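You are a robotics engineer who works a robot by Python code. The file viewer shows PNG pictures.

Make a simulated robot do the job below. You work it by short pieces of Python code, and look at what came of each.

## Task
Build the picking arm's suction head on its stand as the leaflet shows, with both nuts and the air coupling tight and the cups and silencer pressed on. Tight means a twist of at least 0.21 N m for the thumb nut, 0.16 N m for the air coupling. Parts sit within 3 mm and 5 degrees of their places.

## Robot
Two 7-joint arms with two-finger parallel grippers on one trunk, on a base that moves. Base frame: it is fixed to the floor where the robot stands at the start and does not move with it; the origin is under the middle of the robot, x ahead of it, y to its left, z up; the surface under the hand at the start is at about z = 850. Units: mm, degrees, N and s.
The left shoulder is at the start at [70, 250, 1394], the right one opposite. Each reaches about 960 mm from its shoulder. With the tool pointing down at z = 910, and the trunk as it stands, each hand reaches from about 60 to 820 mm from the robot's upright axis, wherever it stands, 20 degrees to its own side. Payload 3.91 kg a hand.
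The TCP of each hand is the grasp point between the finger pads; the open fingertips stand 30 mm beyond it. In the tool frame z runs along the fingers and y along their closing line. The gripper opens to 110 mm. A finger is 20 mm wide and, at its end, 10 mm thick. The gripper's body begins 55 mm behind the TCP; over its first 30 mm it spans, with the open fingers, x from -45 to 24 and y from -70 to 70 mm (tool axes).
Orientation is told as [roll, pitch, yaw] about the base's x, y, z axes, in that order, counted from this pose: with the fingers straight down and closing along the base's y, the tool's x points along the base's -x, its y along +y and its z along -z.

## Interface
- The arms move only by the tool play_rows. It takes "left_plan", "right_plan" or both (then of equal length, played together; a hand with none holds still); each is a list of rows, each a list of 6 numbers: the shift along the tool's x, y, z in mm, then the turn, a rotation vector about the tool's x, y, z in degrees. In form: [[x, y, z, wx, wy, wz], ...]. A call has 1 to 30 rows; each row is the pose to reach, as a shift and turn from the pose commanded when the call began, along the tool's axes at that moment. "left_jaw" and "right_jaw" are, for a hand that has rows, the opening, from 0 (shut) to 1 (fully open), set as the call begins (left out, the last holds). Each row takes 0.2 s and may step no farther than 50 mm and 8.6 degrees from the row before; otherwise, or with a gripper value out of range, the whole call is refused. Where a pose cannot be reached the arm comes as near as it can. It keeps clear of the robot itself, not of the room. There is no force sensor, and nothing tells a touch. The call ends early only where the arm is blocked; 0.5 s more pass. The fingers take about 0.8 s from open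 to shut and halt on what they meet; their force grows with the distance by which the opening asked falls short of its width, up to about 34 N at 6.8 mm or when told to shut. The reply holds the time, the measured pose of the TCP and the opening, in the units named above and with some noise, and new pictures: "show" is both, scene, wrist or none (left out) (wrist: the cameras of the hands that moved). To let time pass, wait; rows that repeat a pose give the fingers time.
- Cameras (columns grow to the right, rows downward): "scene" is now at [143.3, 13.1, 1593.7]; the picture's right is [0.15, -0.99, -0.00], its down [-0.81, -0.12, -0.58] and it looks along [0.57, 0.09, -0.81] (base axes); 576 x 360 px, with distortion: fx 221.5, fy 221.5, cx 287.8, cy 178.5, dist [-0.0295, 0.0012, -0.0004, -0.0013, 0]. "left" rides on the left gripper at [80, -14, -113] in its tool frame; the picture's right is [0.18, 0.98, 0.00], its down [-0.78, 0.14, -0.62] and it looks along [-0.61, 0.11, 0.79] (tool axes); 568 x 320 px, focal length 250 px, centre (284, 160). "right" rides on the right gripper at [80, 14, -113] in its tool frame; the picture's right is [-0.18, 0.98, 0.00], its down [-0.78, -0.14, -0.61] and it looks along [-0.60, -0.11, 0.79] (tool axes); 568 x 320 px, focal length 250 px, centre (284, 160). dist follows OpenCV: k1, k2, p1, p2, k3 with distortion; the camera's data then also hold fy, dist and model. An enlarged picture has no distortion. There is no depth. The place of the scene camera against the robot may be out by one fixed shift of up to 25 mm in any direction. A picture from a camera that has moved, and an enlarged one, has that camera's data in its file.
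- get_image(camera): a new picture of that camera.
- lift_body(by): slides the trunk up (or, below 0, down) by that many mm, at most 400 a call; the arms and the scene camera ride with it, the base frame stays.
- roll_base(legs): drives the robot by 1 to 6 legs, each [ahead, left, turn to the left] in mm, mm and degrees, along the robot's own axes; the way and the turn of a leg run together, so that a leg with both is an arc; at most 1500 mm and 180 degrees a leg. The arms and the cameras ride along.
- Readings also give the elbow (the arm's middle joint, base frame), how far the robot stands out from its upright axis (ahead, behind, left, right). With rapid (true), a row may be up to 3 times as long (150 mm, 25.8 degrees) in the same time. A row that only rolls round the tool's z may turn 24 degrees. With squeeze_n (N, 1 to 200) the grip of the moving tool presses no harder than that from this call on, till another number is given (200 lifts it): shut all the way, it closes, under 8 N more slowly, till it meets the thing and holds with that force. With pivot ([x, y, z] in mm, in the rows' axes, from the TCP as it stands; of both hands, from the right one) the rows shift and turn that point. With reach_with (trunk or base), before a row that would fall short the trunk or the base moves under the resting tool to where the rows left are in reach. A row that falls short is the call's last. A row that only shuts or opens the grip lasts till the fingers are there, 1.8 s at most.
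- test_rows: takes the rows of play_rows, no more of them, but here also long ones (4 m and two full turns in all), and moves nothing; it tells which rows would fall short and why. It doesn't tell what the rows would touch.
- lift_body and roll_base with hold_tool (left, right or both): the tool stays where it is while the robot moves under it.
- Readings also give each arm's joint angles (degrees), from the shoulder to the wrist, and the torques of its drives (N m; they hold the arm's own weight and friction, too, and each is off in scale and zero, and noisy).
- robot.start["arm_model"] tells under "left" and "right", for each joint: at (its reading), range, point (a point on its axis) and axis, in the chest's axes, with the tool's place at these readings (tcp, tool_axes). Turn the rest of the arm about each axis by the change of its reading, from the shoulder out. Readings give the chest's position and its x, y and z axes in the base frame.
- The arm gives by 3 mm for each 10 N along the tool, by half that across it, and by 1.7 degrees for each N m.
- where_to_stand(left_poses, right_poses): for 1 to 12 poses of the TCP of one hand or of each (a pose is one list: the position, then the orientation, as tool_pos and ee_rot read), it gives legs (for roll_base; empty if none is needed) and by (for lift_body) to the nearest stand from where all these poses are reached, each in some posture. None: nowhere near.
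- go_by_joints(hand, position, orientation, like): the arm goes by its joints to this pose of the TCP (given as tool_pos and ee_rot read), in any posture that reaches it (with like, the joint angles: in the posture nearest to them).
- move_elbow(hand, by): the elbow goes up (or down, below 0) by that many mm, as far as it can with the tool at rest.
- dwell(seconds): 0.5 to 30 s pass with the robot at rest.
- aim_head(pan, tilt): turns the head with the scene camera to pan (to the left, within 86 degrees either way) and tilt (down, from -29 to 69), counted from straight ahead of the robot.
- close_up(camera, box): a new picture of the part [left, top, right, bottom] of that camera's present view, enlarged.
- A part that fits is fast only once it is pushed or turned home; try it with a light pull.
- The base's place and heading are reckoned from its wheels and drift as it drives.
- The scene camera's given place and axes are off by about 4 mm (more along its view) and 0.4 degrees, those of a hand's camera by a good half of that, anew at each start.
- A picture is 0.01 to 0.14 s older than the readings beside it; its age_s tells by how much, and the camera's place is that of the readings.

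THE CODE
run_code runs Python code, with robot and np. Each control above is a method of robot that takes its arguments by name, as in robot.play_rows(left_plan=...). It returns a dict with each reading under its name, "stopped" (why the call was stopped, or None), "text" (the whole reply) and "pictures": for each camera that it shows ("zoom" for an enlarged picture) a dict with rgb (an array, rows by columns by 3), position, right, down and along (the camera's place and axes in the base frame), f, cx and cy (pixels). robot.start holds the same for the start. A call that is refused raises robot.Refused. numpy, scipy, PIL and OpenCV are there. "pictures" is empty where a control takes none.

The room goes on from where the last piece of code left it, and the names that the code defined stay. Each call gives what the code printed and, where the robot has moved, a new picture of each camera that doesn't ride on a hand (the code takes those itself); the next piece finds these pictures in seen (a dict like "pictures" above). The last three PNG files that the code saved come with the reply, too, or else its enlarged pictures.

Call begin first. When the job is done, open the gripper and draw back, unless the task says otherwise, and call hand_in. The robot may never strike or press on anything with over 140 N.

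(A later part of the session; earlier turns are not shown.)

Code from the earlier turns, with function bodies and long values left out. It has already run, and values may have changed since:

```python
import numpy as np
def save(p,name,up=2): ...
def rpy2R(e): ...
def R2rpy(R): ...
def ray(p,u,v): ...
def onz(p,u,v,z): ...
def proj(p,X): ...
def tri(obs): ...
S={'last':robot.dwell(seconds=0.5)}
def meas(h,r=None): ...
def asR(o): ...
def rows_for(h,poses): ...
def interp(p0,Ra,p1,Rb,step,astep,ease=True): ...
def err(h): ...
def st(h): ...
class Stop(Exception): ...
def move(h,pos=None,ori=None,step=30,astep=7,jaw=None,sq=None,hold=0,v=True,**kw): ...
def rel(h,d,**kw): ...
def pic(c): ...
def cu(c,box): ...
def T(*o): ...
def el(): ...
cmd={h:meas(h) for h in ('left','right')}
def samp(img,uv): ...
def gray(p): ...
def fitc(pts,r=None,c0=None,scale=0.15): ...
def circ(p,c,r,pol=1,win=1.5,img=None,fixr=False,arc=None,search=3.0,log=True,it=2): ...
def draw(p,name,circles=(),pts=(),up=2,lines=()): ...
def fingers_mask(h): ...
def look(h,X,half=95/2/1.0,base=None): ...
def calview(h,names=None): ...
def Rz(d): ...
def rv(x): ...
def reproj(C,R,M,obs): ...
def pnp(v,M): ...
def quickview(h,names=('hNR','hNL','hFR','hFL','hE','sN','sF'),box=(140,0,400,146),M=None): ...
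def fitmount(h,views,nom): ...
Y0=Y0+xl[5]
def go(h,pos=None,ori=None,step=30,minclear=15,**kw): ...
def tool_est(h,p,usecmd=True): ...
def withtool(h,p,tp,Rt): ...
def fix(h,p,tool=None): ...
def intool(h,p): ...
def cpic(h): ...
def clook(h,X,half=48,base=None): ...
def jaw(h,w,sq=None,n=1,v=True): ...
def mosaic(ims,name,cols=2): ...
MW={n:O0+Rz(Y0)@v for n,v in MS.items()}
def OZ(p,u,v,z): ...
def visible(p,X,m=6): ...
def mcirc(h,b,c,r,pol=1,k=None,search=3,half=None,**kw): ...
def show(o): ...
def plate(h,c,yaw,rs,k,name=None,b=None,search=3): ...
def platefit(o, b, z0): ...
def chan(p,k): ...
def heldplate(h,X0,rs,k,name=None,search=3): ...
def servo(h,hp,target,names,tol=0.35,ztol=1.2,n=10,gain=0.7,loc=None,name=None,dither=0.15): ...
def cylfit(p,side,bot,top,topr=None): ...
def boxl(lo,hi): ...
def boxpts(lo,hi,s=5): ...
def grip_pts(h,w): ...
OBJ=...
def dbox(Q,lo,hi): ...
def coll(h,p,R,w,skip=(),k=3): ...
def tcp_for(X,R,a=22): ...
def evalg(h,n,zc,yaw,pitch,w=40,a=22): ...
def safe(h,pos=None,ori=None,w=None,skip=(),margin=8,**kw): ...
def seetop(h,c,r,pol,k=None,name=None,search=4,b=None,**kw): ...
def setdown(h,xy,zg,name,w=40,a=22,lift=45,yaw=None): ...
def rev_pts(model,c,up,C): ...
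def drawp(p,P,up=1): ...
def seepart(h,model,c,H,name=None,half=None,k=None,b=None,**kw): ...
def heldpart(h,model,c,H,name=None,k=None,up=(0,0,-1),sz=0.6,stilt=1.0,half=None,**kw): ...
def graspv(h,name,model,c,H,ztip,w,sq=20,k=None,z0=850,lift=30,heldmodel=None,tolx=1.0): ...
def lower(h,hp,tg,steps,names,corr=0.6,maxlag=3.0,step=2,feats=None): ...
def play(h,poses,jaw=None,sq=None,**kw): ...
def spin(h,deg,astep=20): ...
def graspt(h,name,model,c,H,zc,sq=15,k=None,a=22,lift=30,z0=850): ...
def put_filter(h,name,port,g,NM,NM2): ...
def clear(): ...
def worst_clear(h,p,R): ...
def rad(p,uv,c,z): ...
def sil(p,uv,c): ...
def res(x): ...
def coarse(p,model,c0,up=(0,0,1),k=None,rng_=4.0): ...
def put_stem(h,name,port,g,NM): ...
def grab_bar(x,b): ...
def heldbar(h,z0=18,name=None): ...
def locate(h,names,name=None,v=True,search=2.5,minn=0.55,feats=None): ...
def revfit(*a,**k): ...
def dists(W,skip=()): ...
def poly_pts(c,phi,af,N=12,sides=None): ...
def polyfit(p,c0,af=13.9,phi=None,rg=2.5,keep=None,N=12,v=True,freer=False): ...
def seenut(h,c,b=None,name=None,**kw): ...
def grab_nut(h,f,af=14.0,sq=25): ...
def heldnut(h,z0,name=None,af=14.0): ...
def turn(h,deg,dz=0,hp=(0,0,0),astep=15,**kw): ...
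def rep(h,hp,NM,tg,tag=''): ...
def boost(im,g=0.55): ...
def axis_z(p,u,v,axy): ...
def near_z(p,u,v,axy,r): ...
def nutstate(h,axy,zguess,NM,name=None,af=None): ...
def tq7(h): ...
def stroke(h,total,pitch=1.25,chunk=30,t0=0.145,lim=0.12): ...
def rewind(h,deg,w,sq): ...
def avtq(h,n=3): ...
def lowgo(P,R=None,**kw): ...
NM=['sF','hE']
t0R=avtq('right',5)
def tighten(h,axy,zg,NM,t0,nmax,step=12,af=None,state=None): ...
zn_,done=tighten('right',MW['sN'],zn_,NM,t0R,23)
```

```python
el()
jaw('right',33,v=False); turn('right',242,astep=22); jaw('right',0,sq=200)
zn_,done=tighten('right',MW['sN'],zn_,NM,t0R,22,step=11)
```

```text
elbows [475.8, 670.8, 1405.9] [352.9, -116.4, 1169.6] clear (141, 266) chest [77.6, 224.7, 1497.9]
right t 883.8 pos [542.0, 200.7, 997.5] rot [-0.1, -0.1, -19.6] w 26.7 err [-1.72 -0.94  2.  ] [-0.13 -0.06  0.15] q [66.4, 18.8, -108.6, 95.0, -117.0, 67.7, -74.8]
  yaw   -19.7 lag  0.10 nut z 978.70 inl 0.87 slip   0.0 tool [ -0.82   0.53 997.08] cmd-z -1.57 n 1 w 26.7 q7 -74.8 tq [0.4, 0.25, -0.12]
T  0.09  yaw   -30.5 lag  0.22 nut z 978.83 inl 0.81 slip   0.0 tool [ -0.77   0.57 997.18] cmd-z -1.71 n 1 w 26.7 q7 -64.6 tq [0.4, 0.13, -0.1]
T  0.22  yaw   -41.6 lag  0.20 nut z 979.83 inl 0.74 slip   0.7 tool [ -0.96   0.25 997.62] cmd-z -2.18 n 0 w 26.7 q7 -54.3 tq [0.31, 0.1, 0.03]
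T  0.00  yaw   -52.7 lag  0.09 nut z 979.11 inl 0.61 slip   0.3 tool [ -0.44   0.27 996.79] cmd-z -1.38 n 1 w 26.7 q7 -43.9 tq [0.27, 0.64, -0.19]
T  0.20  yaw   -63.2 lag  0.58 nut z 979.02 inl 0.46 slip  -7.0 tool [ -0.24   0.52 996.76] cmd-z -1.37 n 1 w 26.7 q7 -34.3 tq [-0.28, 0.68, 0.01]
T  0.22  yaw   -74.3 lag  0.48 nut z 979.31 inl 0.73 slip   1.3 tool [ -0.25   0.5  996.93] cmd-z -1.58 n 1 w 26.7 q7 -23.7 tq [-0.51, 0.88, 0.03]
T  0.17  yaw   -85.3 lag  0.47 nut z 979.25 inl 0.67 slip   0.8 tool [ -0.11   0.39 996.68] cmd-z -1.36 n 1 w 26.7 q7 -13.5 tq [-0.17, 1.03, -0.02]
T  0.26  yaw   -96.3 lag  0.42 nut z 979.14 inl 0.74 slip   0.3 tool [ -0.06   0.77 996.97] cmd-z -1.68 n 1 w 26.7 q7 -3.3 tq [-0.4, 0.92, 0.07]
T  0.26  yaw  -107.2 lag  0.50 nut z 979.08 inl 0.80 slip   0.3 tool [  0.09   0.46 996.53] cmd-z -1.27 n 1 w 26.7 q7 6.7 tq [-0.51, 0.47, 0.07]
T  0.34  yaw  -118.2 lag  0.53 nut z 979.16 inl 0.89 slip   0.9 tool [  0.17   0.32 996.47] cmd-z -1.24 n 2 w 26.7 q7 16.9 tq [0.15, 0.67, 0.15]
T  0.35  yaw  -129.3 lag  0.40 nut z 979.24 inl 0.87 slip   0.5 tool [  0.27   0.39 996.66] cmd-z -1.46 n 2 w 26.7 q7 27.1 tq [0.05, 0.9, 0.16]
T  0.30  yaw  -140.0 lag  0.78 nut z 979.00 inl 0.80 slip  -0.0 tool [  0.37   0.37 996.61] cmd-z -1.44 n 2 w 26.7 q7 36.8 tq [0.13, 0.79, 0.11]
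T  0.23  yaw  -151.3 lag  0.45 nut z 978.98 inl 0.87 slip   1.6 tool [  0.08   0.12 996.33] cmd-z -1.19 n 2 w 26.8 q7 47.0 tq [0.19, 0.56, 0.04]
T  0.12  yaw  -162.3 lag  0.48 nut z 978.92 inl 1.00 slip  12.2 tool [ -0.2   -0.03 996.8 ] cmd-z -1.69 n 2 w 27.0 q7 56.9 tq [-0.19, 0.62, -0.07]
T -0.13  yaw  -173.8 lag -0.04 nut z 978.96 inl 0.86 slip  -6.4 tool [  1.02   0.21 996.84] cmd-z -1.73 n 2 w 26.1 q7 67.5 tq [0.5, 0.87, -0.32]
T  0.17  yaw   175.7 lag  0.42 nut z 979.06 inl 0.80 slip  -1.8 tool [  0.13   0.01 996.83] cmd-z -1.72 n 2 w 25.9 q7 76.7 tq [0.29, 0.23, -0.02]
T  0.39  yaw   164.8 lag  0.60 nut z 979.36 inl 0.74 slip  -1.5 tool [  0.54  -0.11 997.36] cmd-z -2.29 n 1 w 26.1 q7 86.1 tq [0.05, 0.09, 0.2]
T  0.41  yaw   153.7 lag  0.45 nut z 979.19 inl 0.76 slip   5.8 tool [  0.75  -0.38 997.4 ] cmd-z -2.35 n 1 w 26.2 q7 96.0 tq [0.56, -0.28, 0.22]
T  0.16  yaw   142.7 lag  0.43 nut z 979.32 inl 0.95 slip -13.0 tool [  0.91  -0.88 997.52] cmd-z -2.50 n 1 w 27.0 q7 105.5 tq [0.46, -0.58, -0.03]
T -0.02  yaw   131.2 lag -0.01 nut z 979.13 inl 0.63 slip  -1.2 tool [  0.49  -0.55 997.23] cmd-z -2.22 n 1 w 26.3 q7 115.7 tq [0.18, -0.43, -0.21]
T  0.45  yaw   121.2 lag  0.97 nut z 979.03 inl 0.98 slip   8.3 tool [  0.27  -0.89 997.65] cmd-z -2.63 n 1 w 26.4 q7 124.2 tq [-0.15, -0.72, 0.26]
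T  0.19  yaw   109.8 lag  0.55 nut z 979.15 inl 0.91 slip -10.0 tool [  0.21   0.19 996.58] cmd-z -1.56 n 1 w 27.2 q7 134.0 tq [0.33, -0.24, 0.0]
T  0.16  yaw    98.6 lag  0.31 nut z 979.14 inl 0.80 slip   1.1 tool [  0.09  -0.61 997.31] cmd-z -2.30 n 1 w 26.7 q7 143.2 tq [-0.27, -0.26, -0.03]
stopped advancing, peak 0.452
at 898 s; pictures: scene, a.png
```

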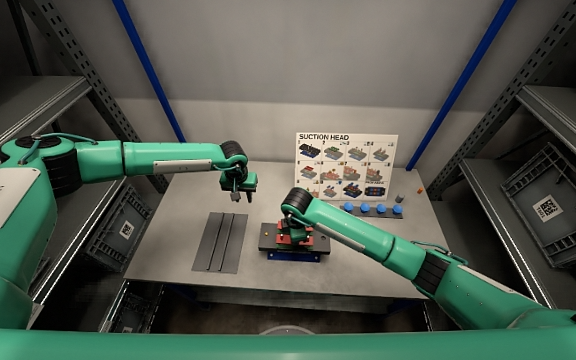

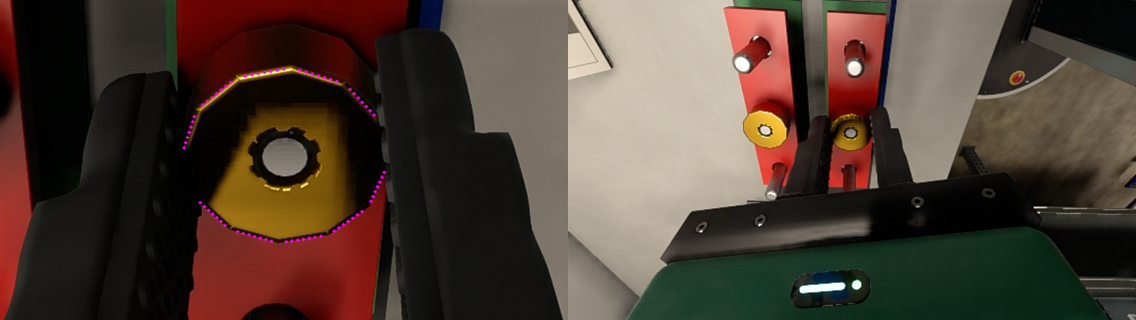

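```python
jaw('right',33,v=False)
safe('right',cmd['right'][0]+[0,0,45],step=10,skip=('studN',),margin=3)
OBJ['nutN']=(*MW['sN'][:2],14,979.5)
turn('right',246,astep=22); st('right')
safe('right',[596.4+1,197+1,1042],step=15)
NM=['sN','hE']; locate('right',NM)
servo('right',[0,0,0],np.r_[MW['sF'][:2],1020],NM,tol=0.6,dither=0.05,n=4)
z_,sl=nutstate('right',MW['sF'],979,NM,'a.png'); turn('right',sl)
rel('right',[0,0,-22],step=5,v=False)
servo('right',[0,0,0],np.r_[MW['sF'][:2],997],NM,tol=0.4,dither=0.05,n=5)
jaw('right',0,sq=200)
z_,done=tighten('right',MW['sF'],979,NM,t0R,14,step=11)
```

```text
right at [543.2, 200.8, 1042.5] [0.0, 0.2, 98.2] w 32.2 room (11.4, 'finger', 'nutF') elb (142, 258) q67 [100.5, 145.9]
right t 903.9 pos [542.9, 201.3, 1042.6] rot [0.0, -0.2, -15.7] w 32.2 err [-0.82 -0.34  2.59] [-0.05 -0.19  0.05] q [69.1, 20.7, -105.7, 100.1, -115.0, 71.9, -77.8]
right at [597.4, 196.9, 1043.5] [0.1, -0.1, -15.8] w 32.2 room (21.6, 'finger', 'pinNL') elb (143, 251) q67 [70.7, -85.9]
  loc ['hE'] tool [ 597.38  196.88 1043.53] vs est [ 0.03 -0.54  0.31 -0.02  0.    0.  ] res [0.1]
  servo 3 first [ -1.     0.06 -23.53] last [ 0.15 -0.36  0.55] n 1
  yaw   -15.8 lag -0.09 nut z 978.42 inl 0.67 slip   2.7 tool [  -0.15    0.36 1019.45] cmd-z -1.41 n 1 w 32.2 q7 -86.5 tq [0.44, 0.43, -0.13]
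  servo 4 first [-0.51 -0.22 -0.07] last [ 0.44 -0.03 -0.36] n 1
right t 911.1 pos [596.3, 196.6, 997.6] rot [-0.1, 0.0, -13.0] w 26.9 err [-1.82 -1.23  1.56] [-0.06  0.    0.01] q [66.8, 17.9, -105.8, 86.7, -112.8, 67.1, -90.0]
  yaw   -13.1 lag -0.14 nut z 978.32 inl 0.79 slip   0.4 tool [ -0.24  -0.13 997.33] cmd-z -1.29 n 1 w 26.9 q7 -90.0 tq [0.09, 0.66, -0.27]
T  0.27  yaw   -23.5 lag  0.47 nut z 978.34 inl 0.71 slip  10.8 tool [ -0.07   0.16 997.99] cmd-z -1.98 n 1 w 26.8 q7 -80.2 tq [0.33, 0.55, 0.08]
T  0.25  yaw   -34.5 lag  0.55 nut z 978.29 inl 0.77 slip  -8.3 tool [  0.33  -0.1  997.95] cmd-z -1.94 n 1 w 25.9 q7 -69.8 tq [0.59, 0.13, 0.06]
T  0.31  yaw   -45.3 lag  0.67 nut z 979.08 inl 0.73 slip   2.2 tool [ -0.06   0.34 997.92] cmd-z -1.90 n 1 w 27.2 q7 -59.2 tq [0.52, -0.4, 0.12]
T  0.24  yaw   -56.7 lag  0.32 nut z 979.03 inl 0.84 slip  13.7 tool [ -0.36   0.68 998.06] cmd-z -2.05 n 1 w 27.2 q7 -48.1 tq [0.45, -0.16, 0.05]
T  0.09  yaw   -67.9 lag  0.14 nut z 979.05 inl 0.76 slip  -5.2 tool [ -0.01   0.53 998.03] cmd-z -2.02 n 1 w 26.0 q7 -37.9 tq [0.08, -0.28, -0.1]
stopped advancing, peak 0.312
at 915 s; pictures: scene, a.png
```

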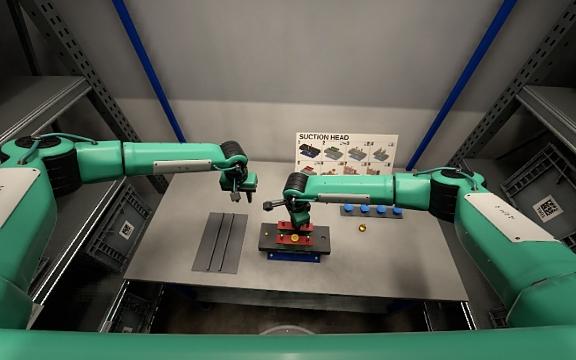

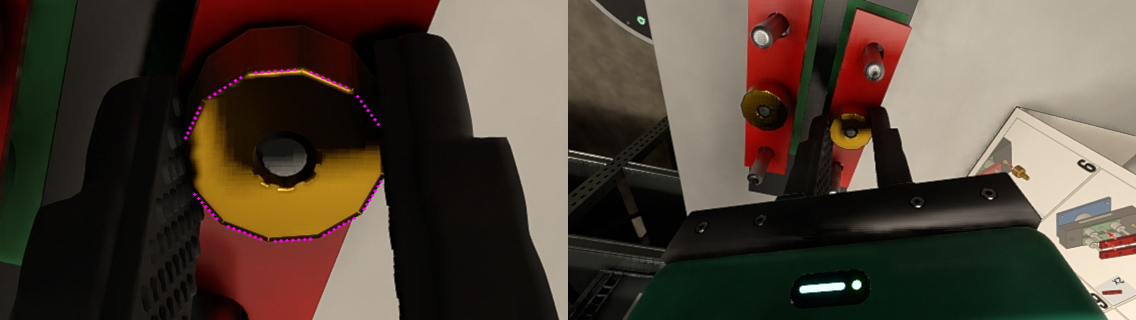

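```python
jaw('right',33,sq=25,v=False)
safe('right',cmd['right'][0]+[0,0,55],step=10,skip=('studF','nutF'),margin=3)
safe('right',[720,-70,1030],[0,0,-20],step=25,jaw=34)
r=robot.lift_body(by=-250,hold_tool='both'); S['last']=r; print(r['stopped']); el(); st('right'); st('left')
for yw,pt in ((-25,-20),(-25,-25)): evalg('right','orange',872,yw,pt,w=34)
R=rpy2R([0,-22,-25]); P=tcp_for([826,-398,872],R)
safe('right',[770,-180,1000],[0,-15,-25],step=20)
safe('right',[800,-310,990],[0,-20,-25],step=20)
bo0=cpic('right'); zo0=clook('right',[826,-398,868],48,bo0)
safe('right',P+[0,0,45],R,step=15)
bo=cpic('right'); zo=clook('right',[826,-398,868],48,bo); save(zo,'a.png'); save(zo0,'b.png')
```

```text
right at [596.3, 196.4, 1051.7] [0.1, -0.3, -68.0] w 32.9 room (13.5, 'finger', 'nutN') elb (143, 246) q67 [76.7, -35.7]
right at [719.4, -71.5, 1032.0] [0.1, -0.2, -20.0] w 34.1 room (24.7, 'finger', 'pinFR') elb (143, 121) q67 [65.3, -121.0]
None
elbows [467.5, 702.0, 1276.4] [429.8, -307.3, 1243.6] clear (110, 80) chest [77.1, 224.6, 1250.5]
right t 925.1 pos [719.8, -71.2, 1034.0] rot [0.1, -0.1, -20.0] w 34.1 err [-0.2 -1.2  4. ] [ 0.06 -0.13  0.  ] q [88.9, 47.4, -91.8, 89.8, -91.0, 87.1, -117.4]
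left t 925.1 pos [659.2, 380.5, 1061.7] rot [0.0, -0.1, -3.6] w 33.5 err [-0.8  0.5  1.7] [-0.01 -0.1   0.05] q [94.6, 37.2, -95.6, 100.7, -87.2, 86.3, -120.6]
orange -25 -20 [(52.1, 'body', 'sil'), (62.7, 'body', 'upright'), (68.6, 'cam', 'cup4')] elbow,reach [ 78. 729.]
orange -25 -25 [(45.6, 'body', 'sil'), (56.5, 'cam', 'cup4'), (66.5, 'cam', 'sil')] elbow,reach [ 63. 714.]
right at [769.6, -180.9, 1002.8] [0.2, -14.9, -25.1] w 34.1 room (42.4, 'finger', 'leaflet') elb (111, 50) q67 [75.4, -121.0]
right at [799.8, -311.6, 993.4] [-0.1, -20.2, -24.9] w 34.1 room (24.5, 'finger', 'leaflet') elb (114, 33) q67 [66.5, -137.6]
right at [818.1, -394.6, 939.9] [0.2, -21.9, -25.0] w 34.1 room (22.3, 'finger', 'orange') elb (114, 47) q67 [57.4, -152.1]
at 931 s; pictures: scene, a.png, b.png
```

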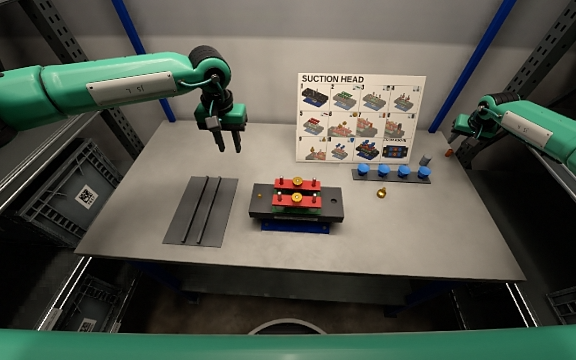

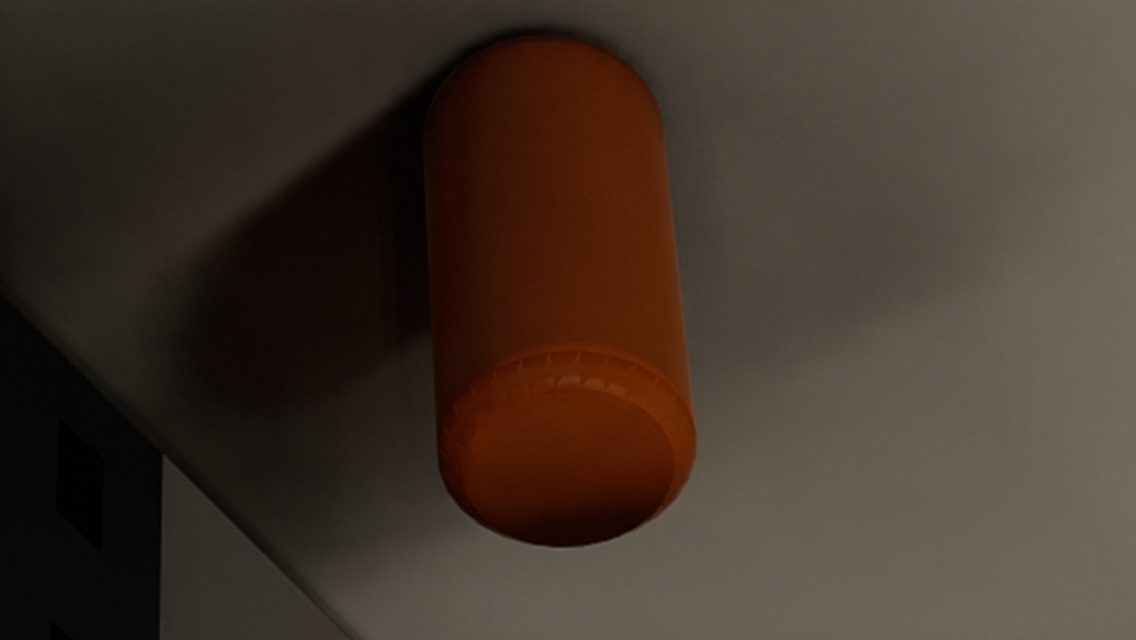

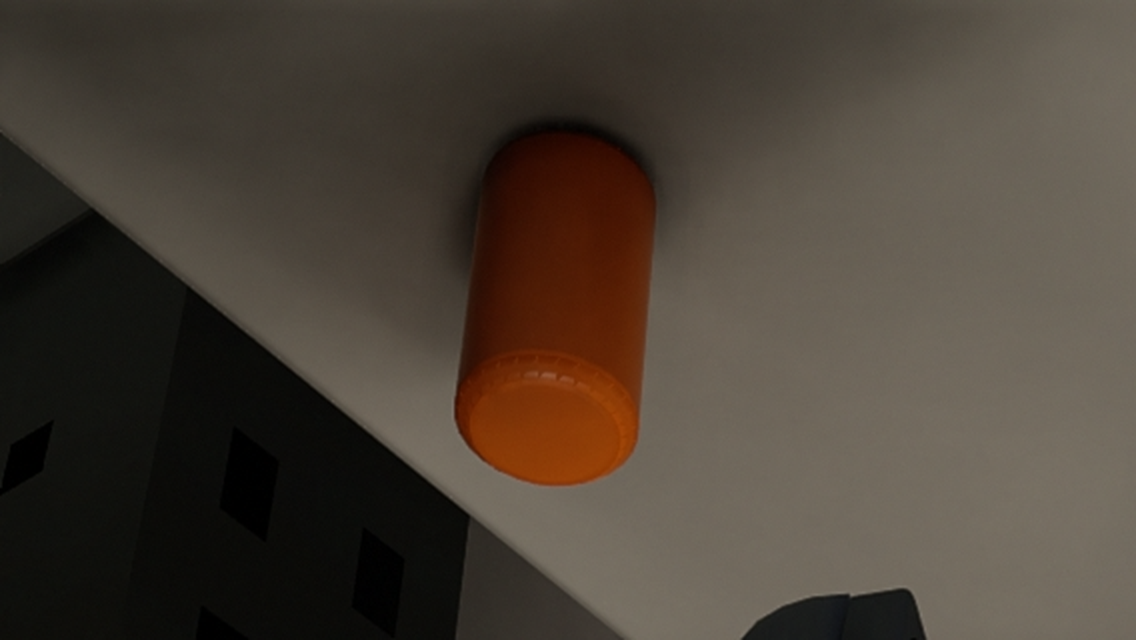

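```python
b=cpic('right'); z=clook('right',[826,-398,868],60,b)
s=robot.get_image(camera='scene')['pictures']['scene']
mosaic([z['rgb'],b['rgb']],'a.png')
from PIL import Image
Image.fromarray(s['rgb']).resize((1152,720)).save('b.png')
```

```text
at 931 s; pictures: a.png, b.png
```

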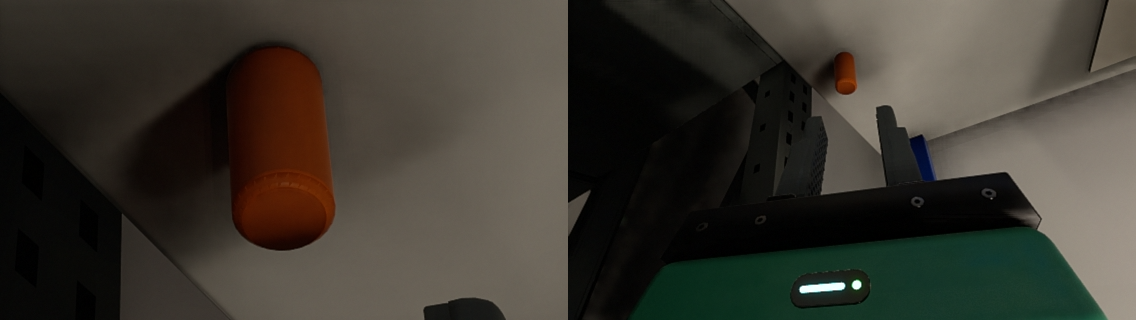

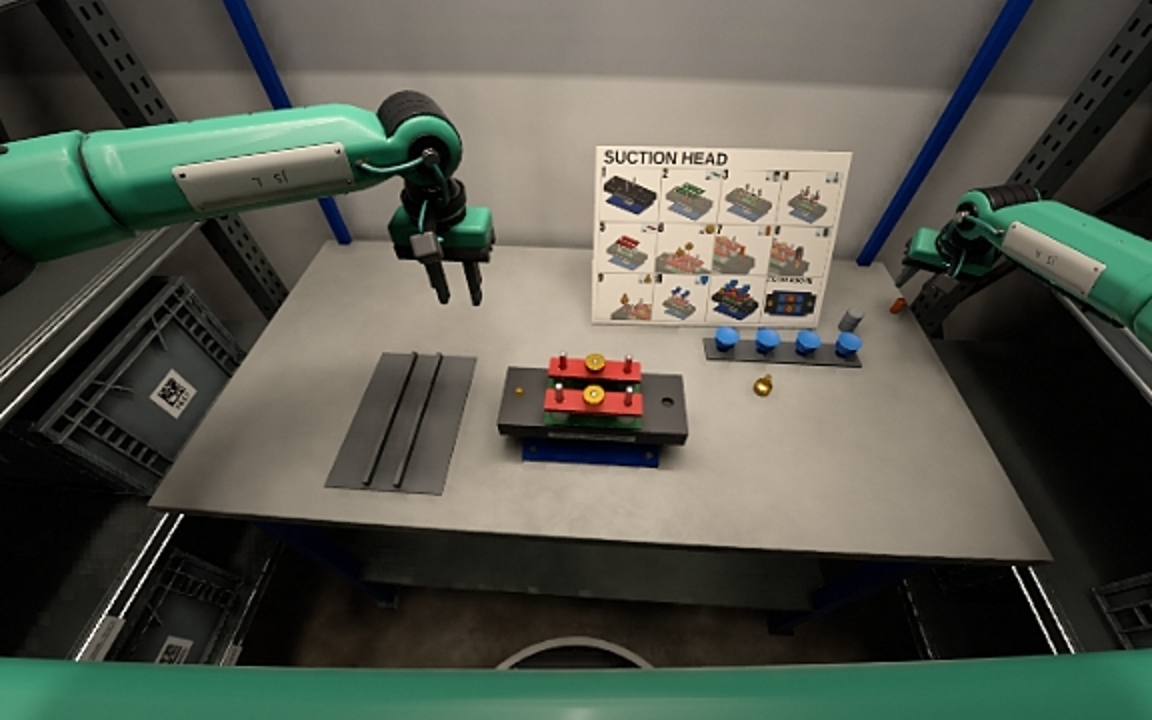

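```python
r1=robot.close_up(camera='scene',box=[352,108,424,142])['pictures']['zoom']['rgb']
r2=robot.close_up(camera='scene',box=[294,132,360,166])['pictures']['zoom']['rgb']
r3=robot.close_up(camera='scene',box=[350,132,416,166])['pictures']['zoom']['rgb']
for n,r in zip('abc',(r1,r2,r3)): Image.fromarray(r).resize((r.shape[1]*2,r.shape[0]*2),Image.LANCZOS).save(n+'.png')
```

```text
at 931 s; pictures: a.png, b.png, c.png
```

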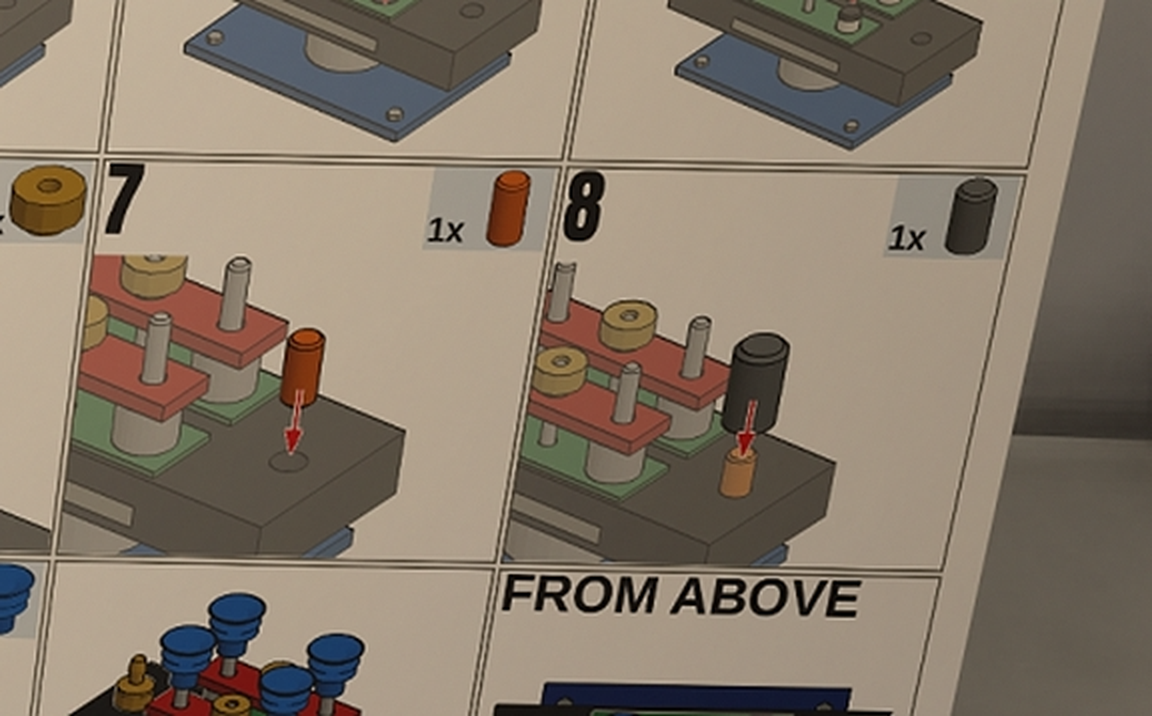

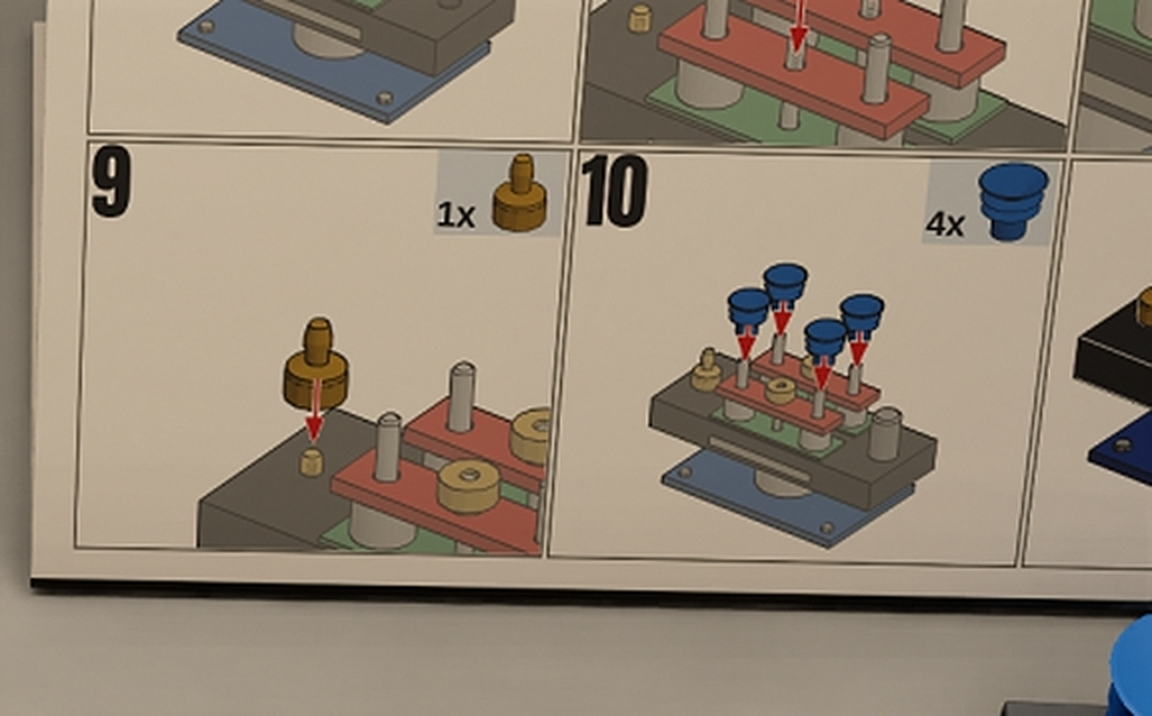

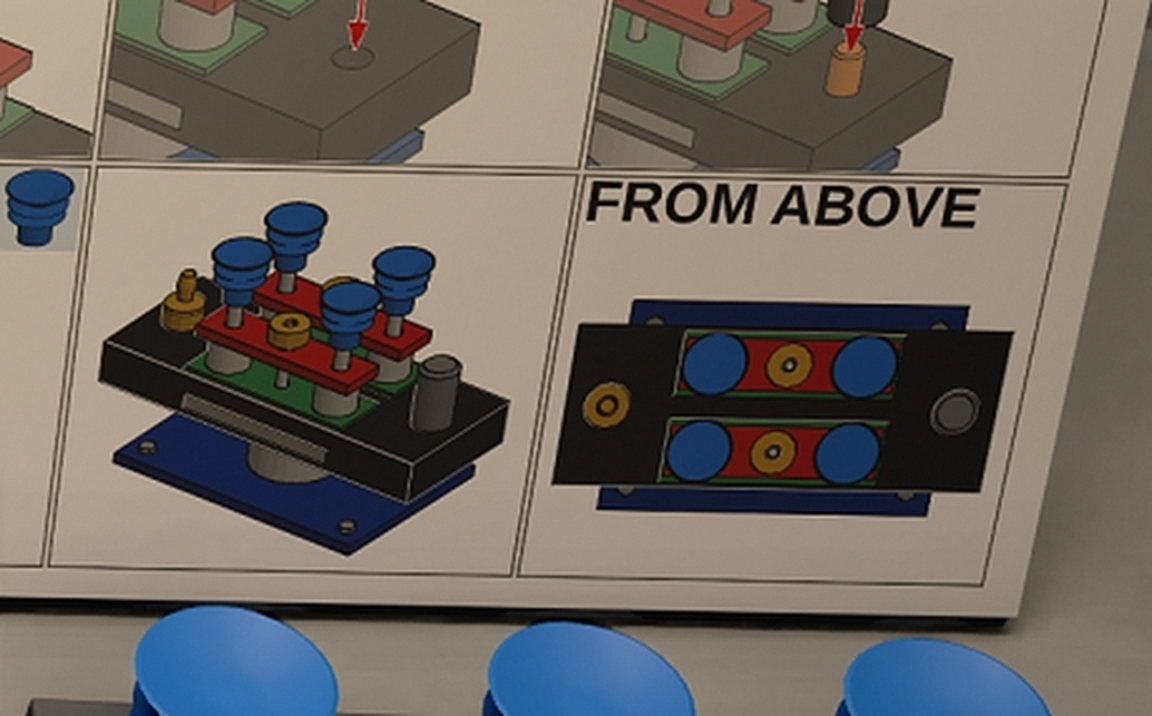

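```python
def MO(r,H,hb=0.7): return [('arc',r,hb,-70,70,-1),('arc',r-1.5,H,130,230,-1),('sil',r,3,H-3,1,-1),('sil',r,3,H-3,-1,-1)]
for r in (7.75,8,8.25):
  for H in (32,33,34,35,36,37,38):
    f=revfit(z,MO(r,H),[826,-398,850],k='red',wins=(3,1),sz=0.01,v=False); print(r,H,f['c'],round(f['inl0'],2))
f=revfit(z,MO(8,35),[826,-398,850],k='red',wins=(3,1),sz=0.01)
Image.fromarray(drawp(z,f['P'],2)).save('a.png'); Image.fromarray(boost(z['rgb']) if True else 0).resize((1136,640),Image.LANCZOS).save('b.png')
```

```text
7.75 32 [ 825.76 -398.5   850.  ] 0.94
7.75 33 [ 825.79 -398.45  850.  ] 0.8
7.75 34 [ 825.74 -398.48  850.  ] 0.65
7.75 35 [ 825.74 -398.48  850.  ] 0.62
7.75 36 [ 825.74 -398.48  850.  ] 0.7
7.75 37 [ 825.76 -398.51  850.  ] 0.85
7.75 38 [ 825.78 -398.49  850.  ] 0.84
8 32 [ 825.89 -398.71  850.  ] 0.89
8 33 [ 825.9  -398.72  850.  ] 0.88
8 34 [ 825.91 -398.72  850.  ] 0.86
8 35 [ 825.92 -398.73  850.  ] 0.87
8 36 [ 825.9  -398.72  850.  ] 0.83
8 37 [ 825.93 -398.73  850.  ] 0.85
8 38 [ 825.92 -398.72  850.  ] 0.86
8.25 32 [ 826.11 -398.98  850.  ] 0.82
8.25 33 [ 826.1  -399.01  850.  ] 0.63
8.25 34 [ 826.09 -399.01  850.  ] 0.6
8.25 35 [ 826.07 -399.    850.  ] 0.62
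8.25 36 [ 826.11 -399.03  850.  ] 0.57
8.25 37 [ 826.1  -399.03  850.  ] 0.67
8.25 38 [ 826.07 -399.03  850.  ] 0.61
  fit [ 825.92 -398.73  850.  ] tilt [-0. -0.] inl 0.87 [(-0.01, 1.0), (-0.14, 0.4), (-0.01, 0.9), (-0.01, 1.0)]
at 931 s; pictures: a.png, b.png
```

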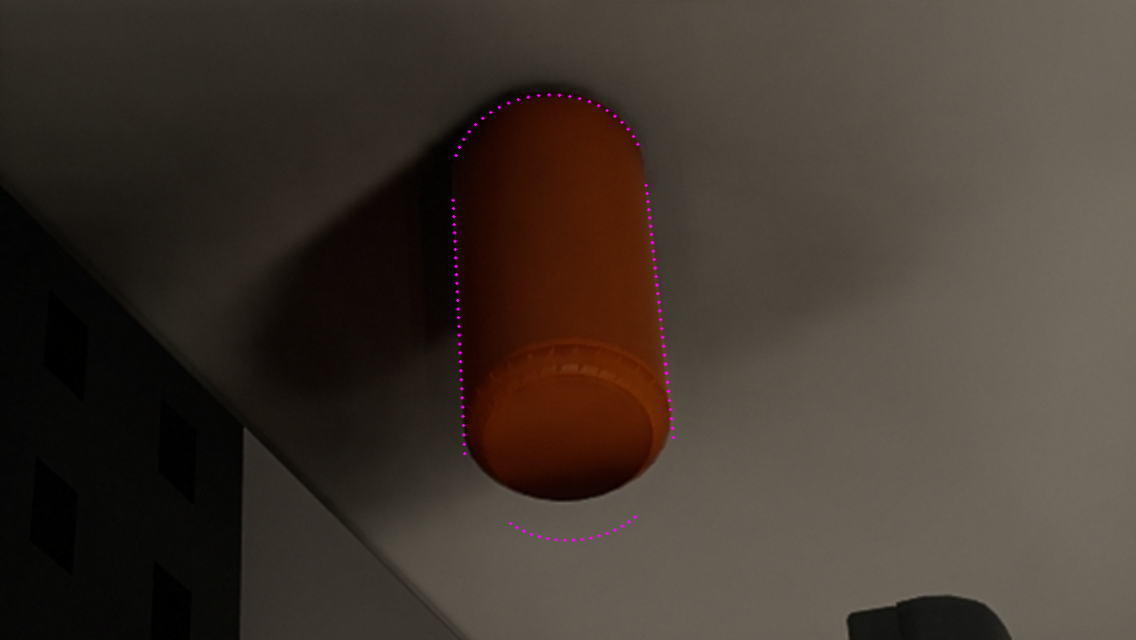

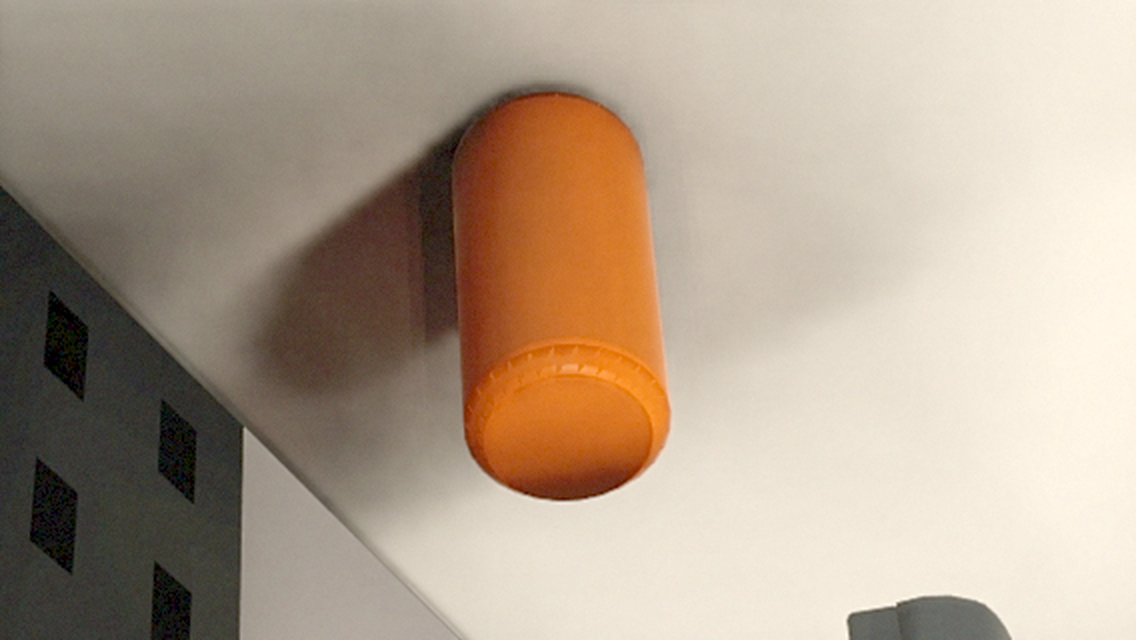

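```python
for hb in (0.5,1,1.5):
  for H in (31,31.5,32,32.5):
    f=revfit(z,MO(8,H,hb),[826,-398,850],k='red',wins=(3,1),sz=0.01,v=True) if (H in (31.5,32)) else None
MOR=MO(8,32,1.0)
OBJ['orange']=(825.8,-398.6,8,882)
zgO=graspt('right','orange',MOR,[825.8,-398.6],32,869,sq=15,k='red',lift=30)
print(clear())
```

```text
fit [ 826.   -398.78  850.  ] tilt [-0. -0.] inl 0.97 [(0.04, 1.0), (0.04, 0.8), (-0.01, 1.0), (-0.01, 1.0)]
  fit [ 826.02 -398.79  850.  ] tilt [-0. -0.] inl 0.89 [(0.03, 1.0), (0.18, 0.4), (-0.01, 1.0), (-0.01, 1.0)]
  fit [ 825.78 -398.64  850.  ] tilt [-0. -0.] inl 0.96 [(-0.05, 1.0), (-0.14, 0.8), (-0.0, 1.0), (-0.01, 1.0)]
  fit [ 825.68 -398.59  850.  ] tilt [ 0. -0.] inl 0.92 [(0.04, 1.0), (0.16, 0.5), (-0.01, 1.0), (-0.01, 1.0)]
  fit [ 825.42 -398.42  850.  ] tilt [-0. -0.] inl 0.83 [(0.02, 1.0), (0.25, 0.1), (0.02, 1.0), (0.0, 1.0)]
  fit [ 825.45 -398.44  850.  ] tilt [-0. -0.] inl 0.96 [(-0.01, 1.0), (-0.05, 0.8), (0.04, 1.0), (-0.01, 1.0)]
  fit [ 825.85 -398.69  849.79] tilt [-0. -0.] inl 0.93 [(0.03, 1.0), (0.09, 0.8), (-0.02, 0.9), (-0.03, 1.0)]
right at [817.8, -396.9, 891.1] [0.2, -21.9, -25.0] w 34.1 room (46.2, 'body', 'sil') elb (114, 59) q67 [52.8, -154.0]
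  fit [ 825.91 -399.99  850.23] tilt [-0. -0.] inl 0.77 [(0.03, 0.9), (0.01, 1.0), (-0.16, 0.6), (-0.08, 0.7)]
  offset in tool [-0.06  0.42  1.71]
  width 14.7 zg 890.7498570262554
(114, 49)
at 936 s; pictures: scene, a.png
```

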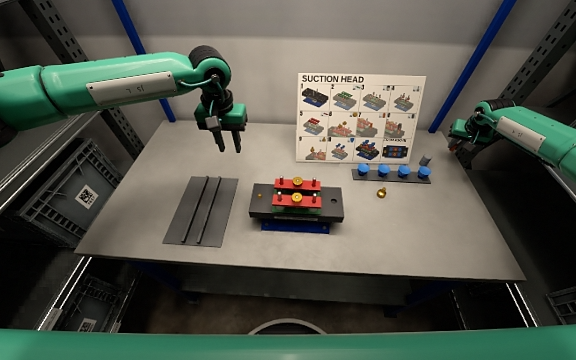

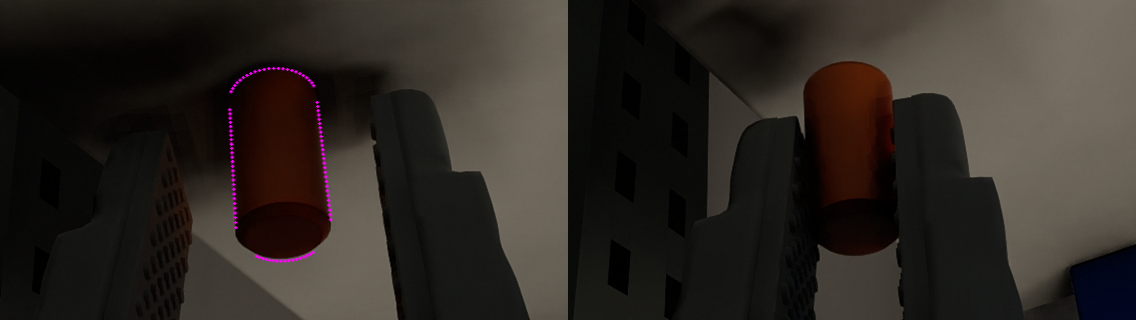

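```python
h='right'; sk=('orange',)
safe(h,np.r_[cmd[h][0][:2],995],step=15,skip=sk)
for p in [(820,-310,1000),(770,-180,1000),(680,-30,1000)]:
    safe(h,p,step=25,skip=sk)
setdown(h,(655,-10),zgO,'orange',w=36,lift=55,yaw=0)
f=seepart(h,MOR,[655,-10,850],32,k='red',name='a.png',wins=(3,1))
```

```text
right at [817.8, -395.1, 997.4] [0.2, -22.0, -25.0] w 14.7 room (46.8, 'finger', 'table') elb (114, 38) q67 [63.2, -152.1]
right at [815.8, -312.6, 1003.1] [0.2, -22.0, -25.0] w 14.7 room (45.2, 'body', 'leaflet') elb (110, 40) q67 [65.5, -138.2]
right at [768.1, -180.7, 1002.7] [0.2, -22.0, -25.0] w 14.7 room (23.1, 'finger', 'leaflet') elb (110, 39) q67 [72.0, -116.1]
right at [678.4, -31.2, 1004.8] [0.1, -22.0, -25.0] w 14.7 room (49.9, 'finger', 'leaflet') elb (111, 72) q67 [81.9, -90.3]
right at [645.5, -10.8, 1004.0] [0.0, -22.0, 0.1] w 14.7 room (76.5, 'finger', 'stand') elb (111, 52) q67 [74.0, -110.7]
right at [646.2, -9.5, 901.3] [0.0, -22.0, 0.0] w 14.7 room (14.1, 'body', 'stand') elb (108, 63) q67 [65.9, -107.0]
  down -0.1995808564819299
right at [645.4, -8.6, 945.3] [0.1, -21.9, 0.0] w 36.1 room (14.2, 'body', 'stand') elb (108, 57) q67 [69.6, -108.7]
  fit [653.26  -9.94 849.66] tilt [ 0. -0.] inl 0.84 [(0.06, 0.8), (0.08, 1.0), (0.16, 0.7), (0.02, 0.9)]
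at 950 s; pictures: scene, a.png
```

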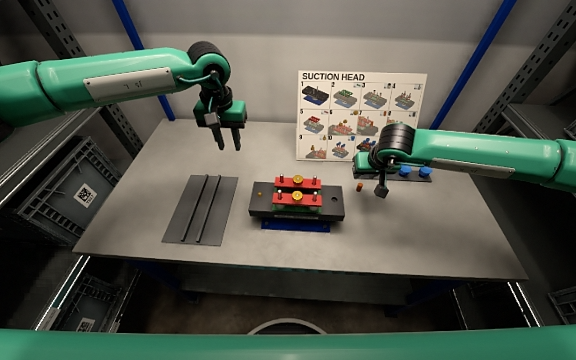

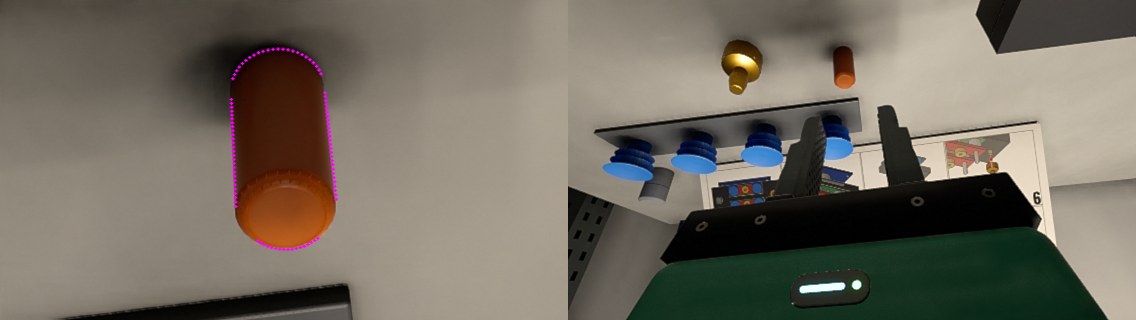

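```python
b=cpic(h); bSide=b
zc1=clook(h,[638,-87,868],55,b); zu1=clook(h,[721,-108,870],48,b); zu2=clook(h,[715,-178,870],48,b); zs1=clook(h,[779,-284,872],48,b)
mosaic([x['rgb'] for x in (zc1,zu1,zu2,zs1)],'a.png')
Image.fromarray(zc1['rgb']).resize((1136,640),Image.LANCZOS).save('b.png')
Image.fromarray(zu1['rgb']).resize((1136,640),Image.LANCZOS).save('c.png')
print(b['position'])
```

```text
[ 525.15    7.18 1022.9 ]
at 950 s; pictures: a.png, b.png, c.png
```

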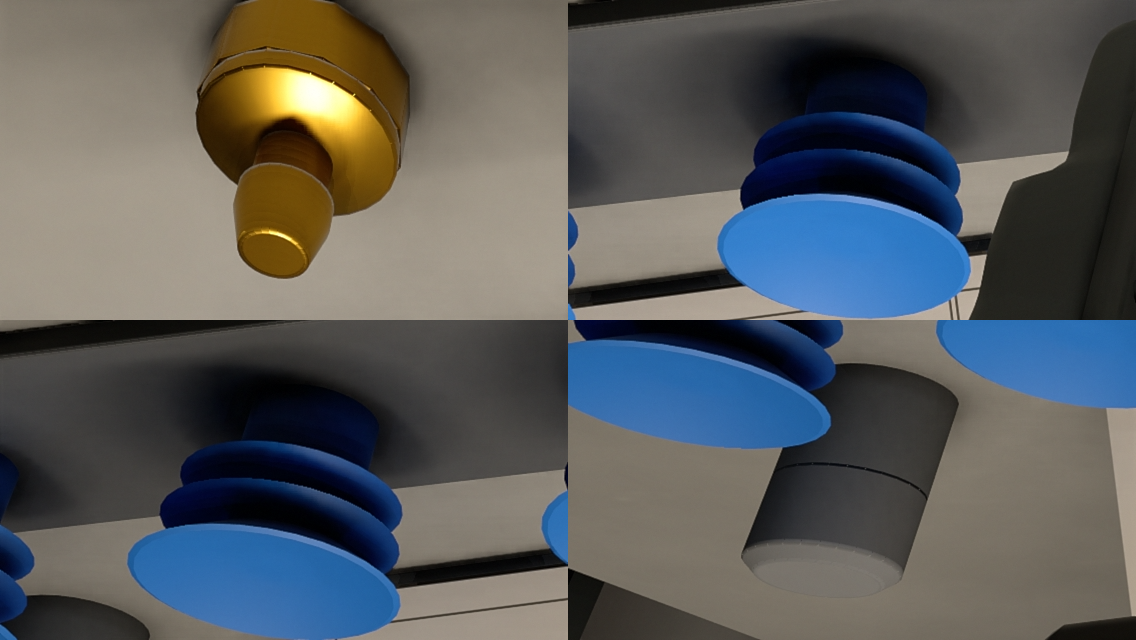

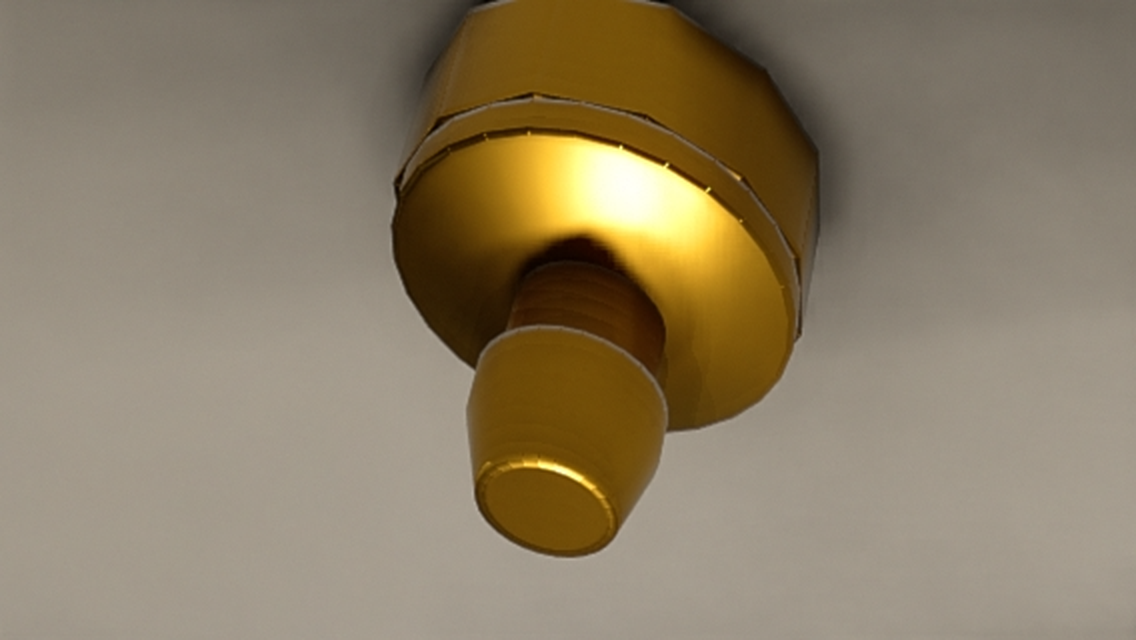

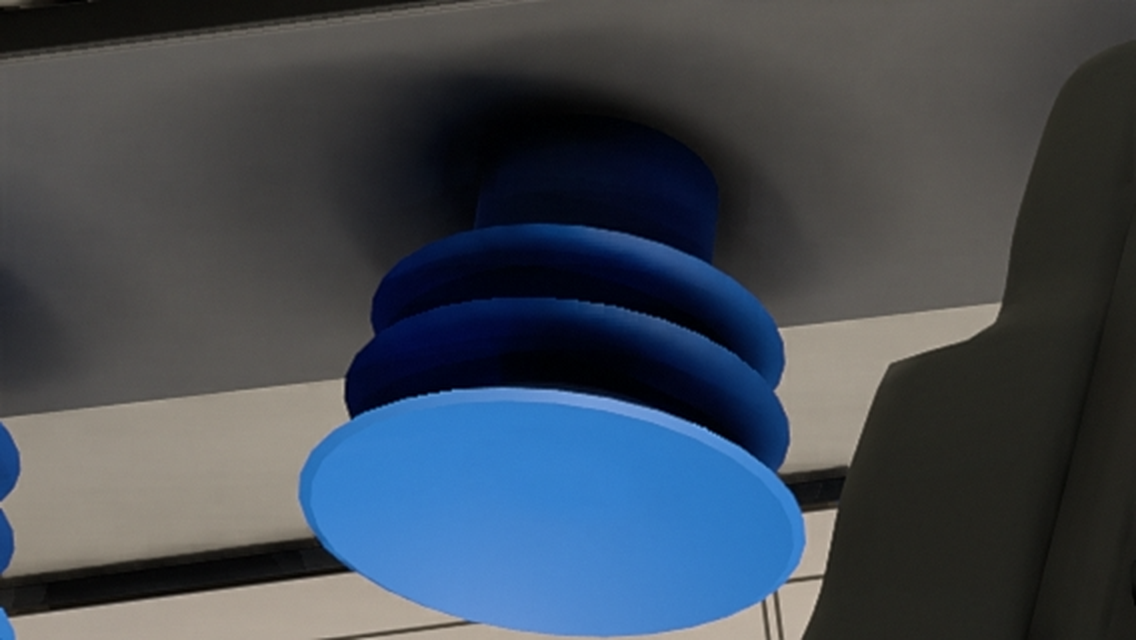

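```python
zc2=clook(h,[636,-87,862],64,b)
OBJ['orange']=(653.3,-9.9,8,882)
safe(h,[653.3,-9.9,945],[0,0,Y0],step=12,skip=('orange',))
b=cpic(h); bTop=b
zc3=clook(h,[636,-87,864],70,b); zu3=clook(h,[721,-108,872],55,b)
mosaic([zc2['rgb'],zc3['rgb'],zu3['rgb'],b['rgb']],'b.png')
g=graspv(h,'orange',MOR,[653.3,-9.9],32,17,36,sq=20,k='red')
```

```text
right at [651.6, -11.0, 948.7] [-0.2, -0.2, -3.9] w 36.1 room (40.2, 'finger', 'coup') elb (110, 88) q67 [78.8, -119.5]
  fit [653.71 -12.25 850.35] tilt [-0.  0.] inl 0.98 [(-0.03, 1.0), (-0.07, 1.0), (-0.03, 0.9), (-0.08, 1.0)]
right at [654.6, -11.8, 897.5] [-0.2, -0.2, -3.8] w 36.1 room (27.4, 'finger', 'coup') elb (110, 93) q67 [74.6, -120.5]
  fit [654.01 -10.83 850.63] tilt [-0.  0.] inl 0.98 [(-0.03, 1.0), (-0.13, 0.9), (-0.09, 1.0), (-0.07, 1.0)]
  offset in tool [0.57 1.24 0.11]
  fit [654.02 -10.89 850.64] tilt [-0.  0.] inl 0.98 [(-0.04, 1.0), (-0.1, 0.9), (-0.12, 1.0), (-0.04, 1.0)]
  offset in tool [0.44 1.19 0.42]
  fit [653.19 -11.15 850.48] tilt [-0.  0.] inl 0.99 [(0.01, 1.0), (-0.07, 1.0), (-0.08, 1.0), (-0.03, 1.0)]
  offset in tool [ 0.56  0.47 -0.92]
  width 14.5
  fit [ 1.12 -0.09 45.7 ] tilt [-1.76  0.56] inl 0.65 [(-0.02, 1.0), (-0.08, 0.8), (-0.02, 0.5), (0.05, 0.4)]
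  before [ 0.78  0.   46.08] held [ 1.12 -0.09 45.7 ] [-0.03 -0.01 -1.  ]
at 956 s; pictures: scene, b.png, a.png
```

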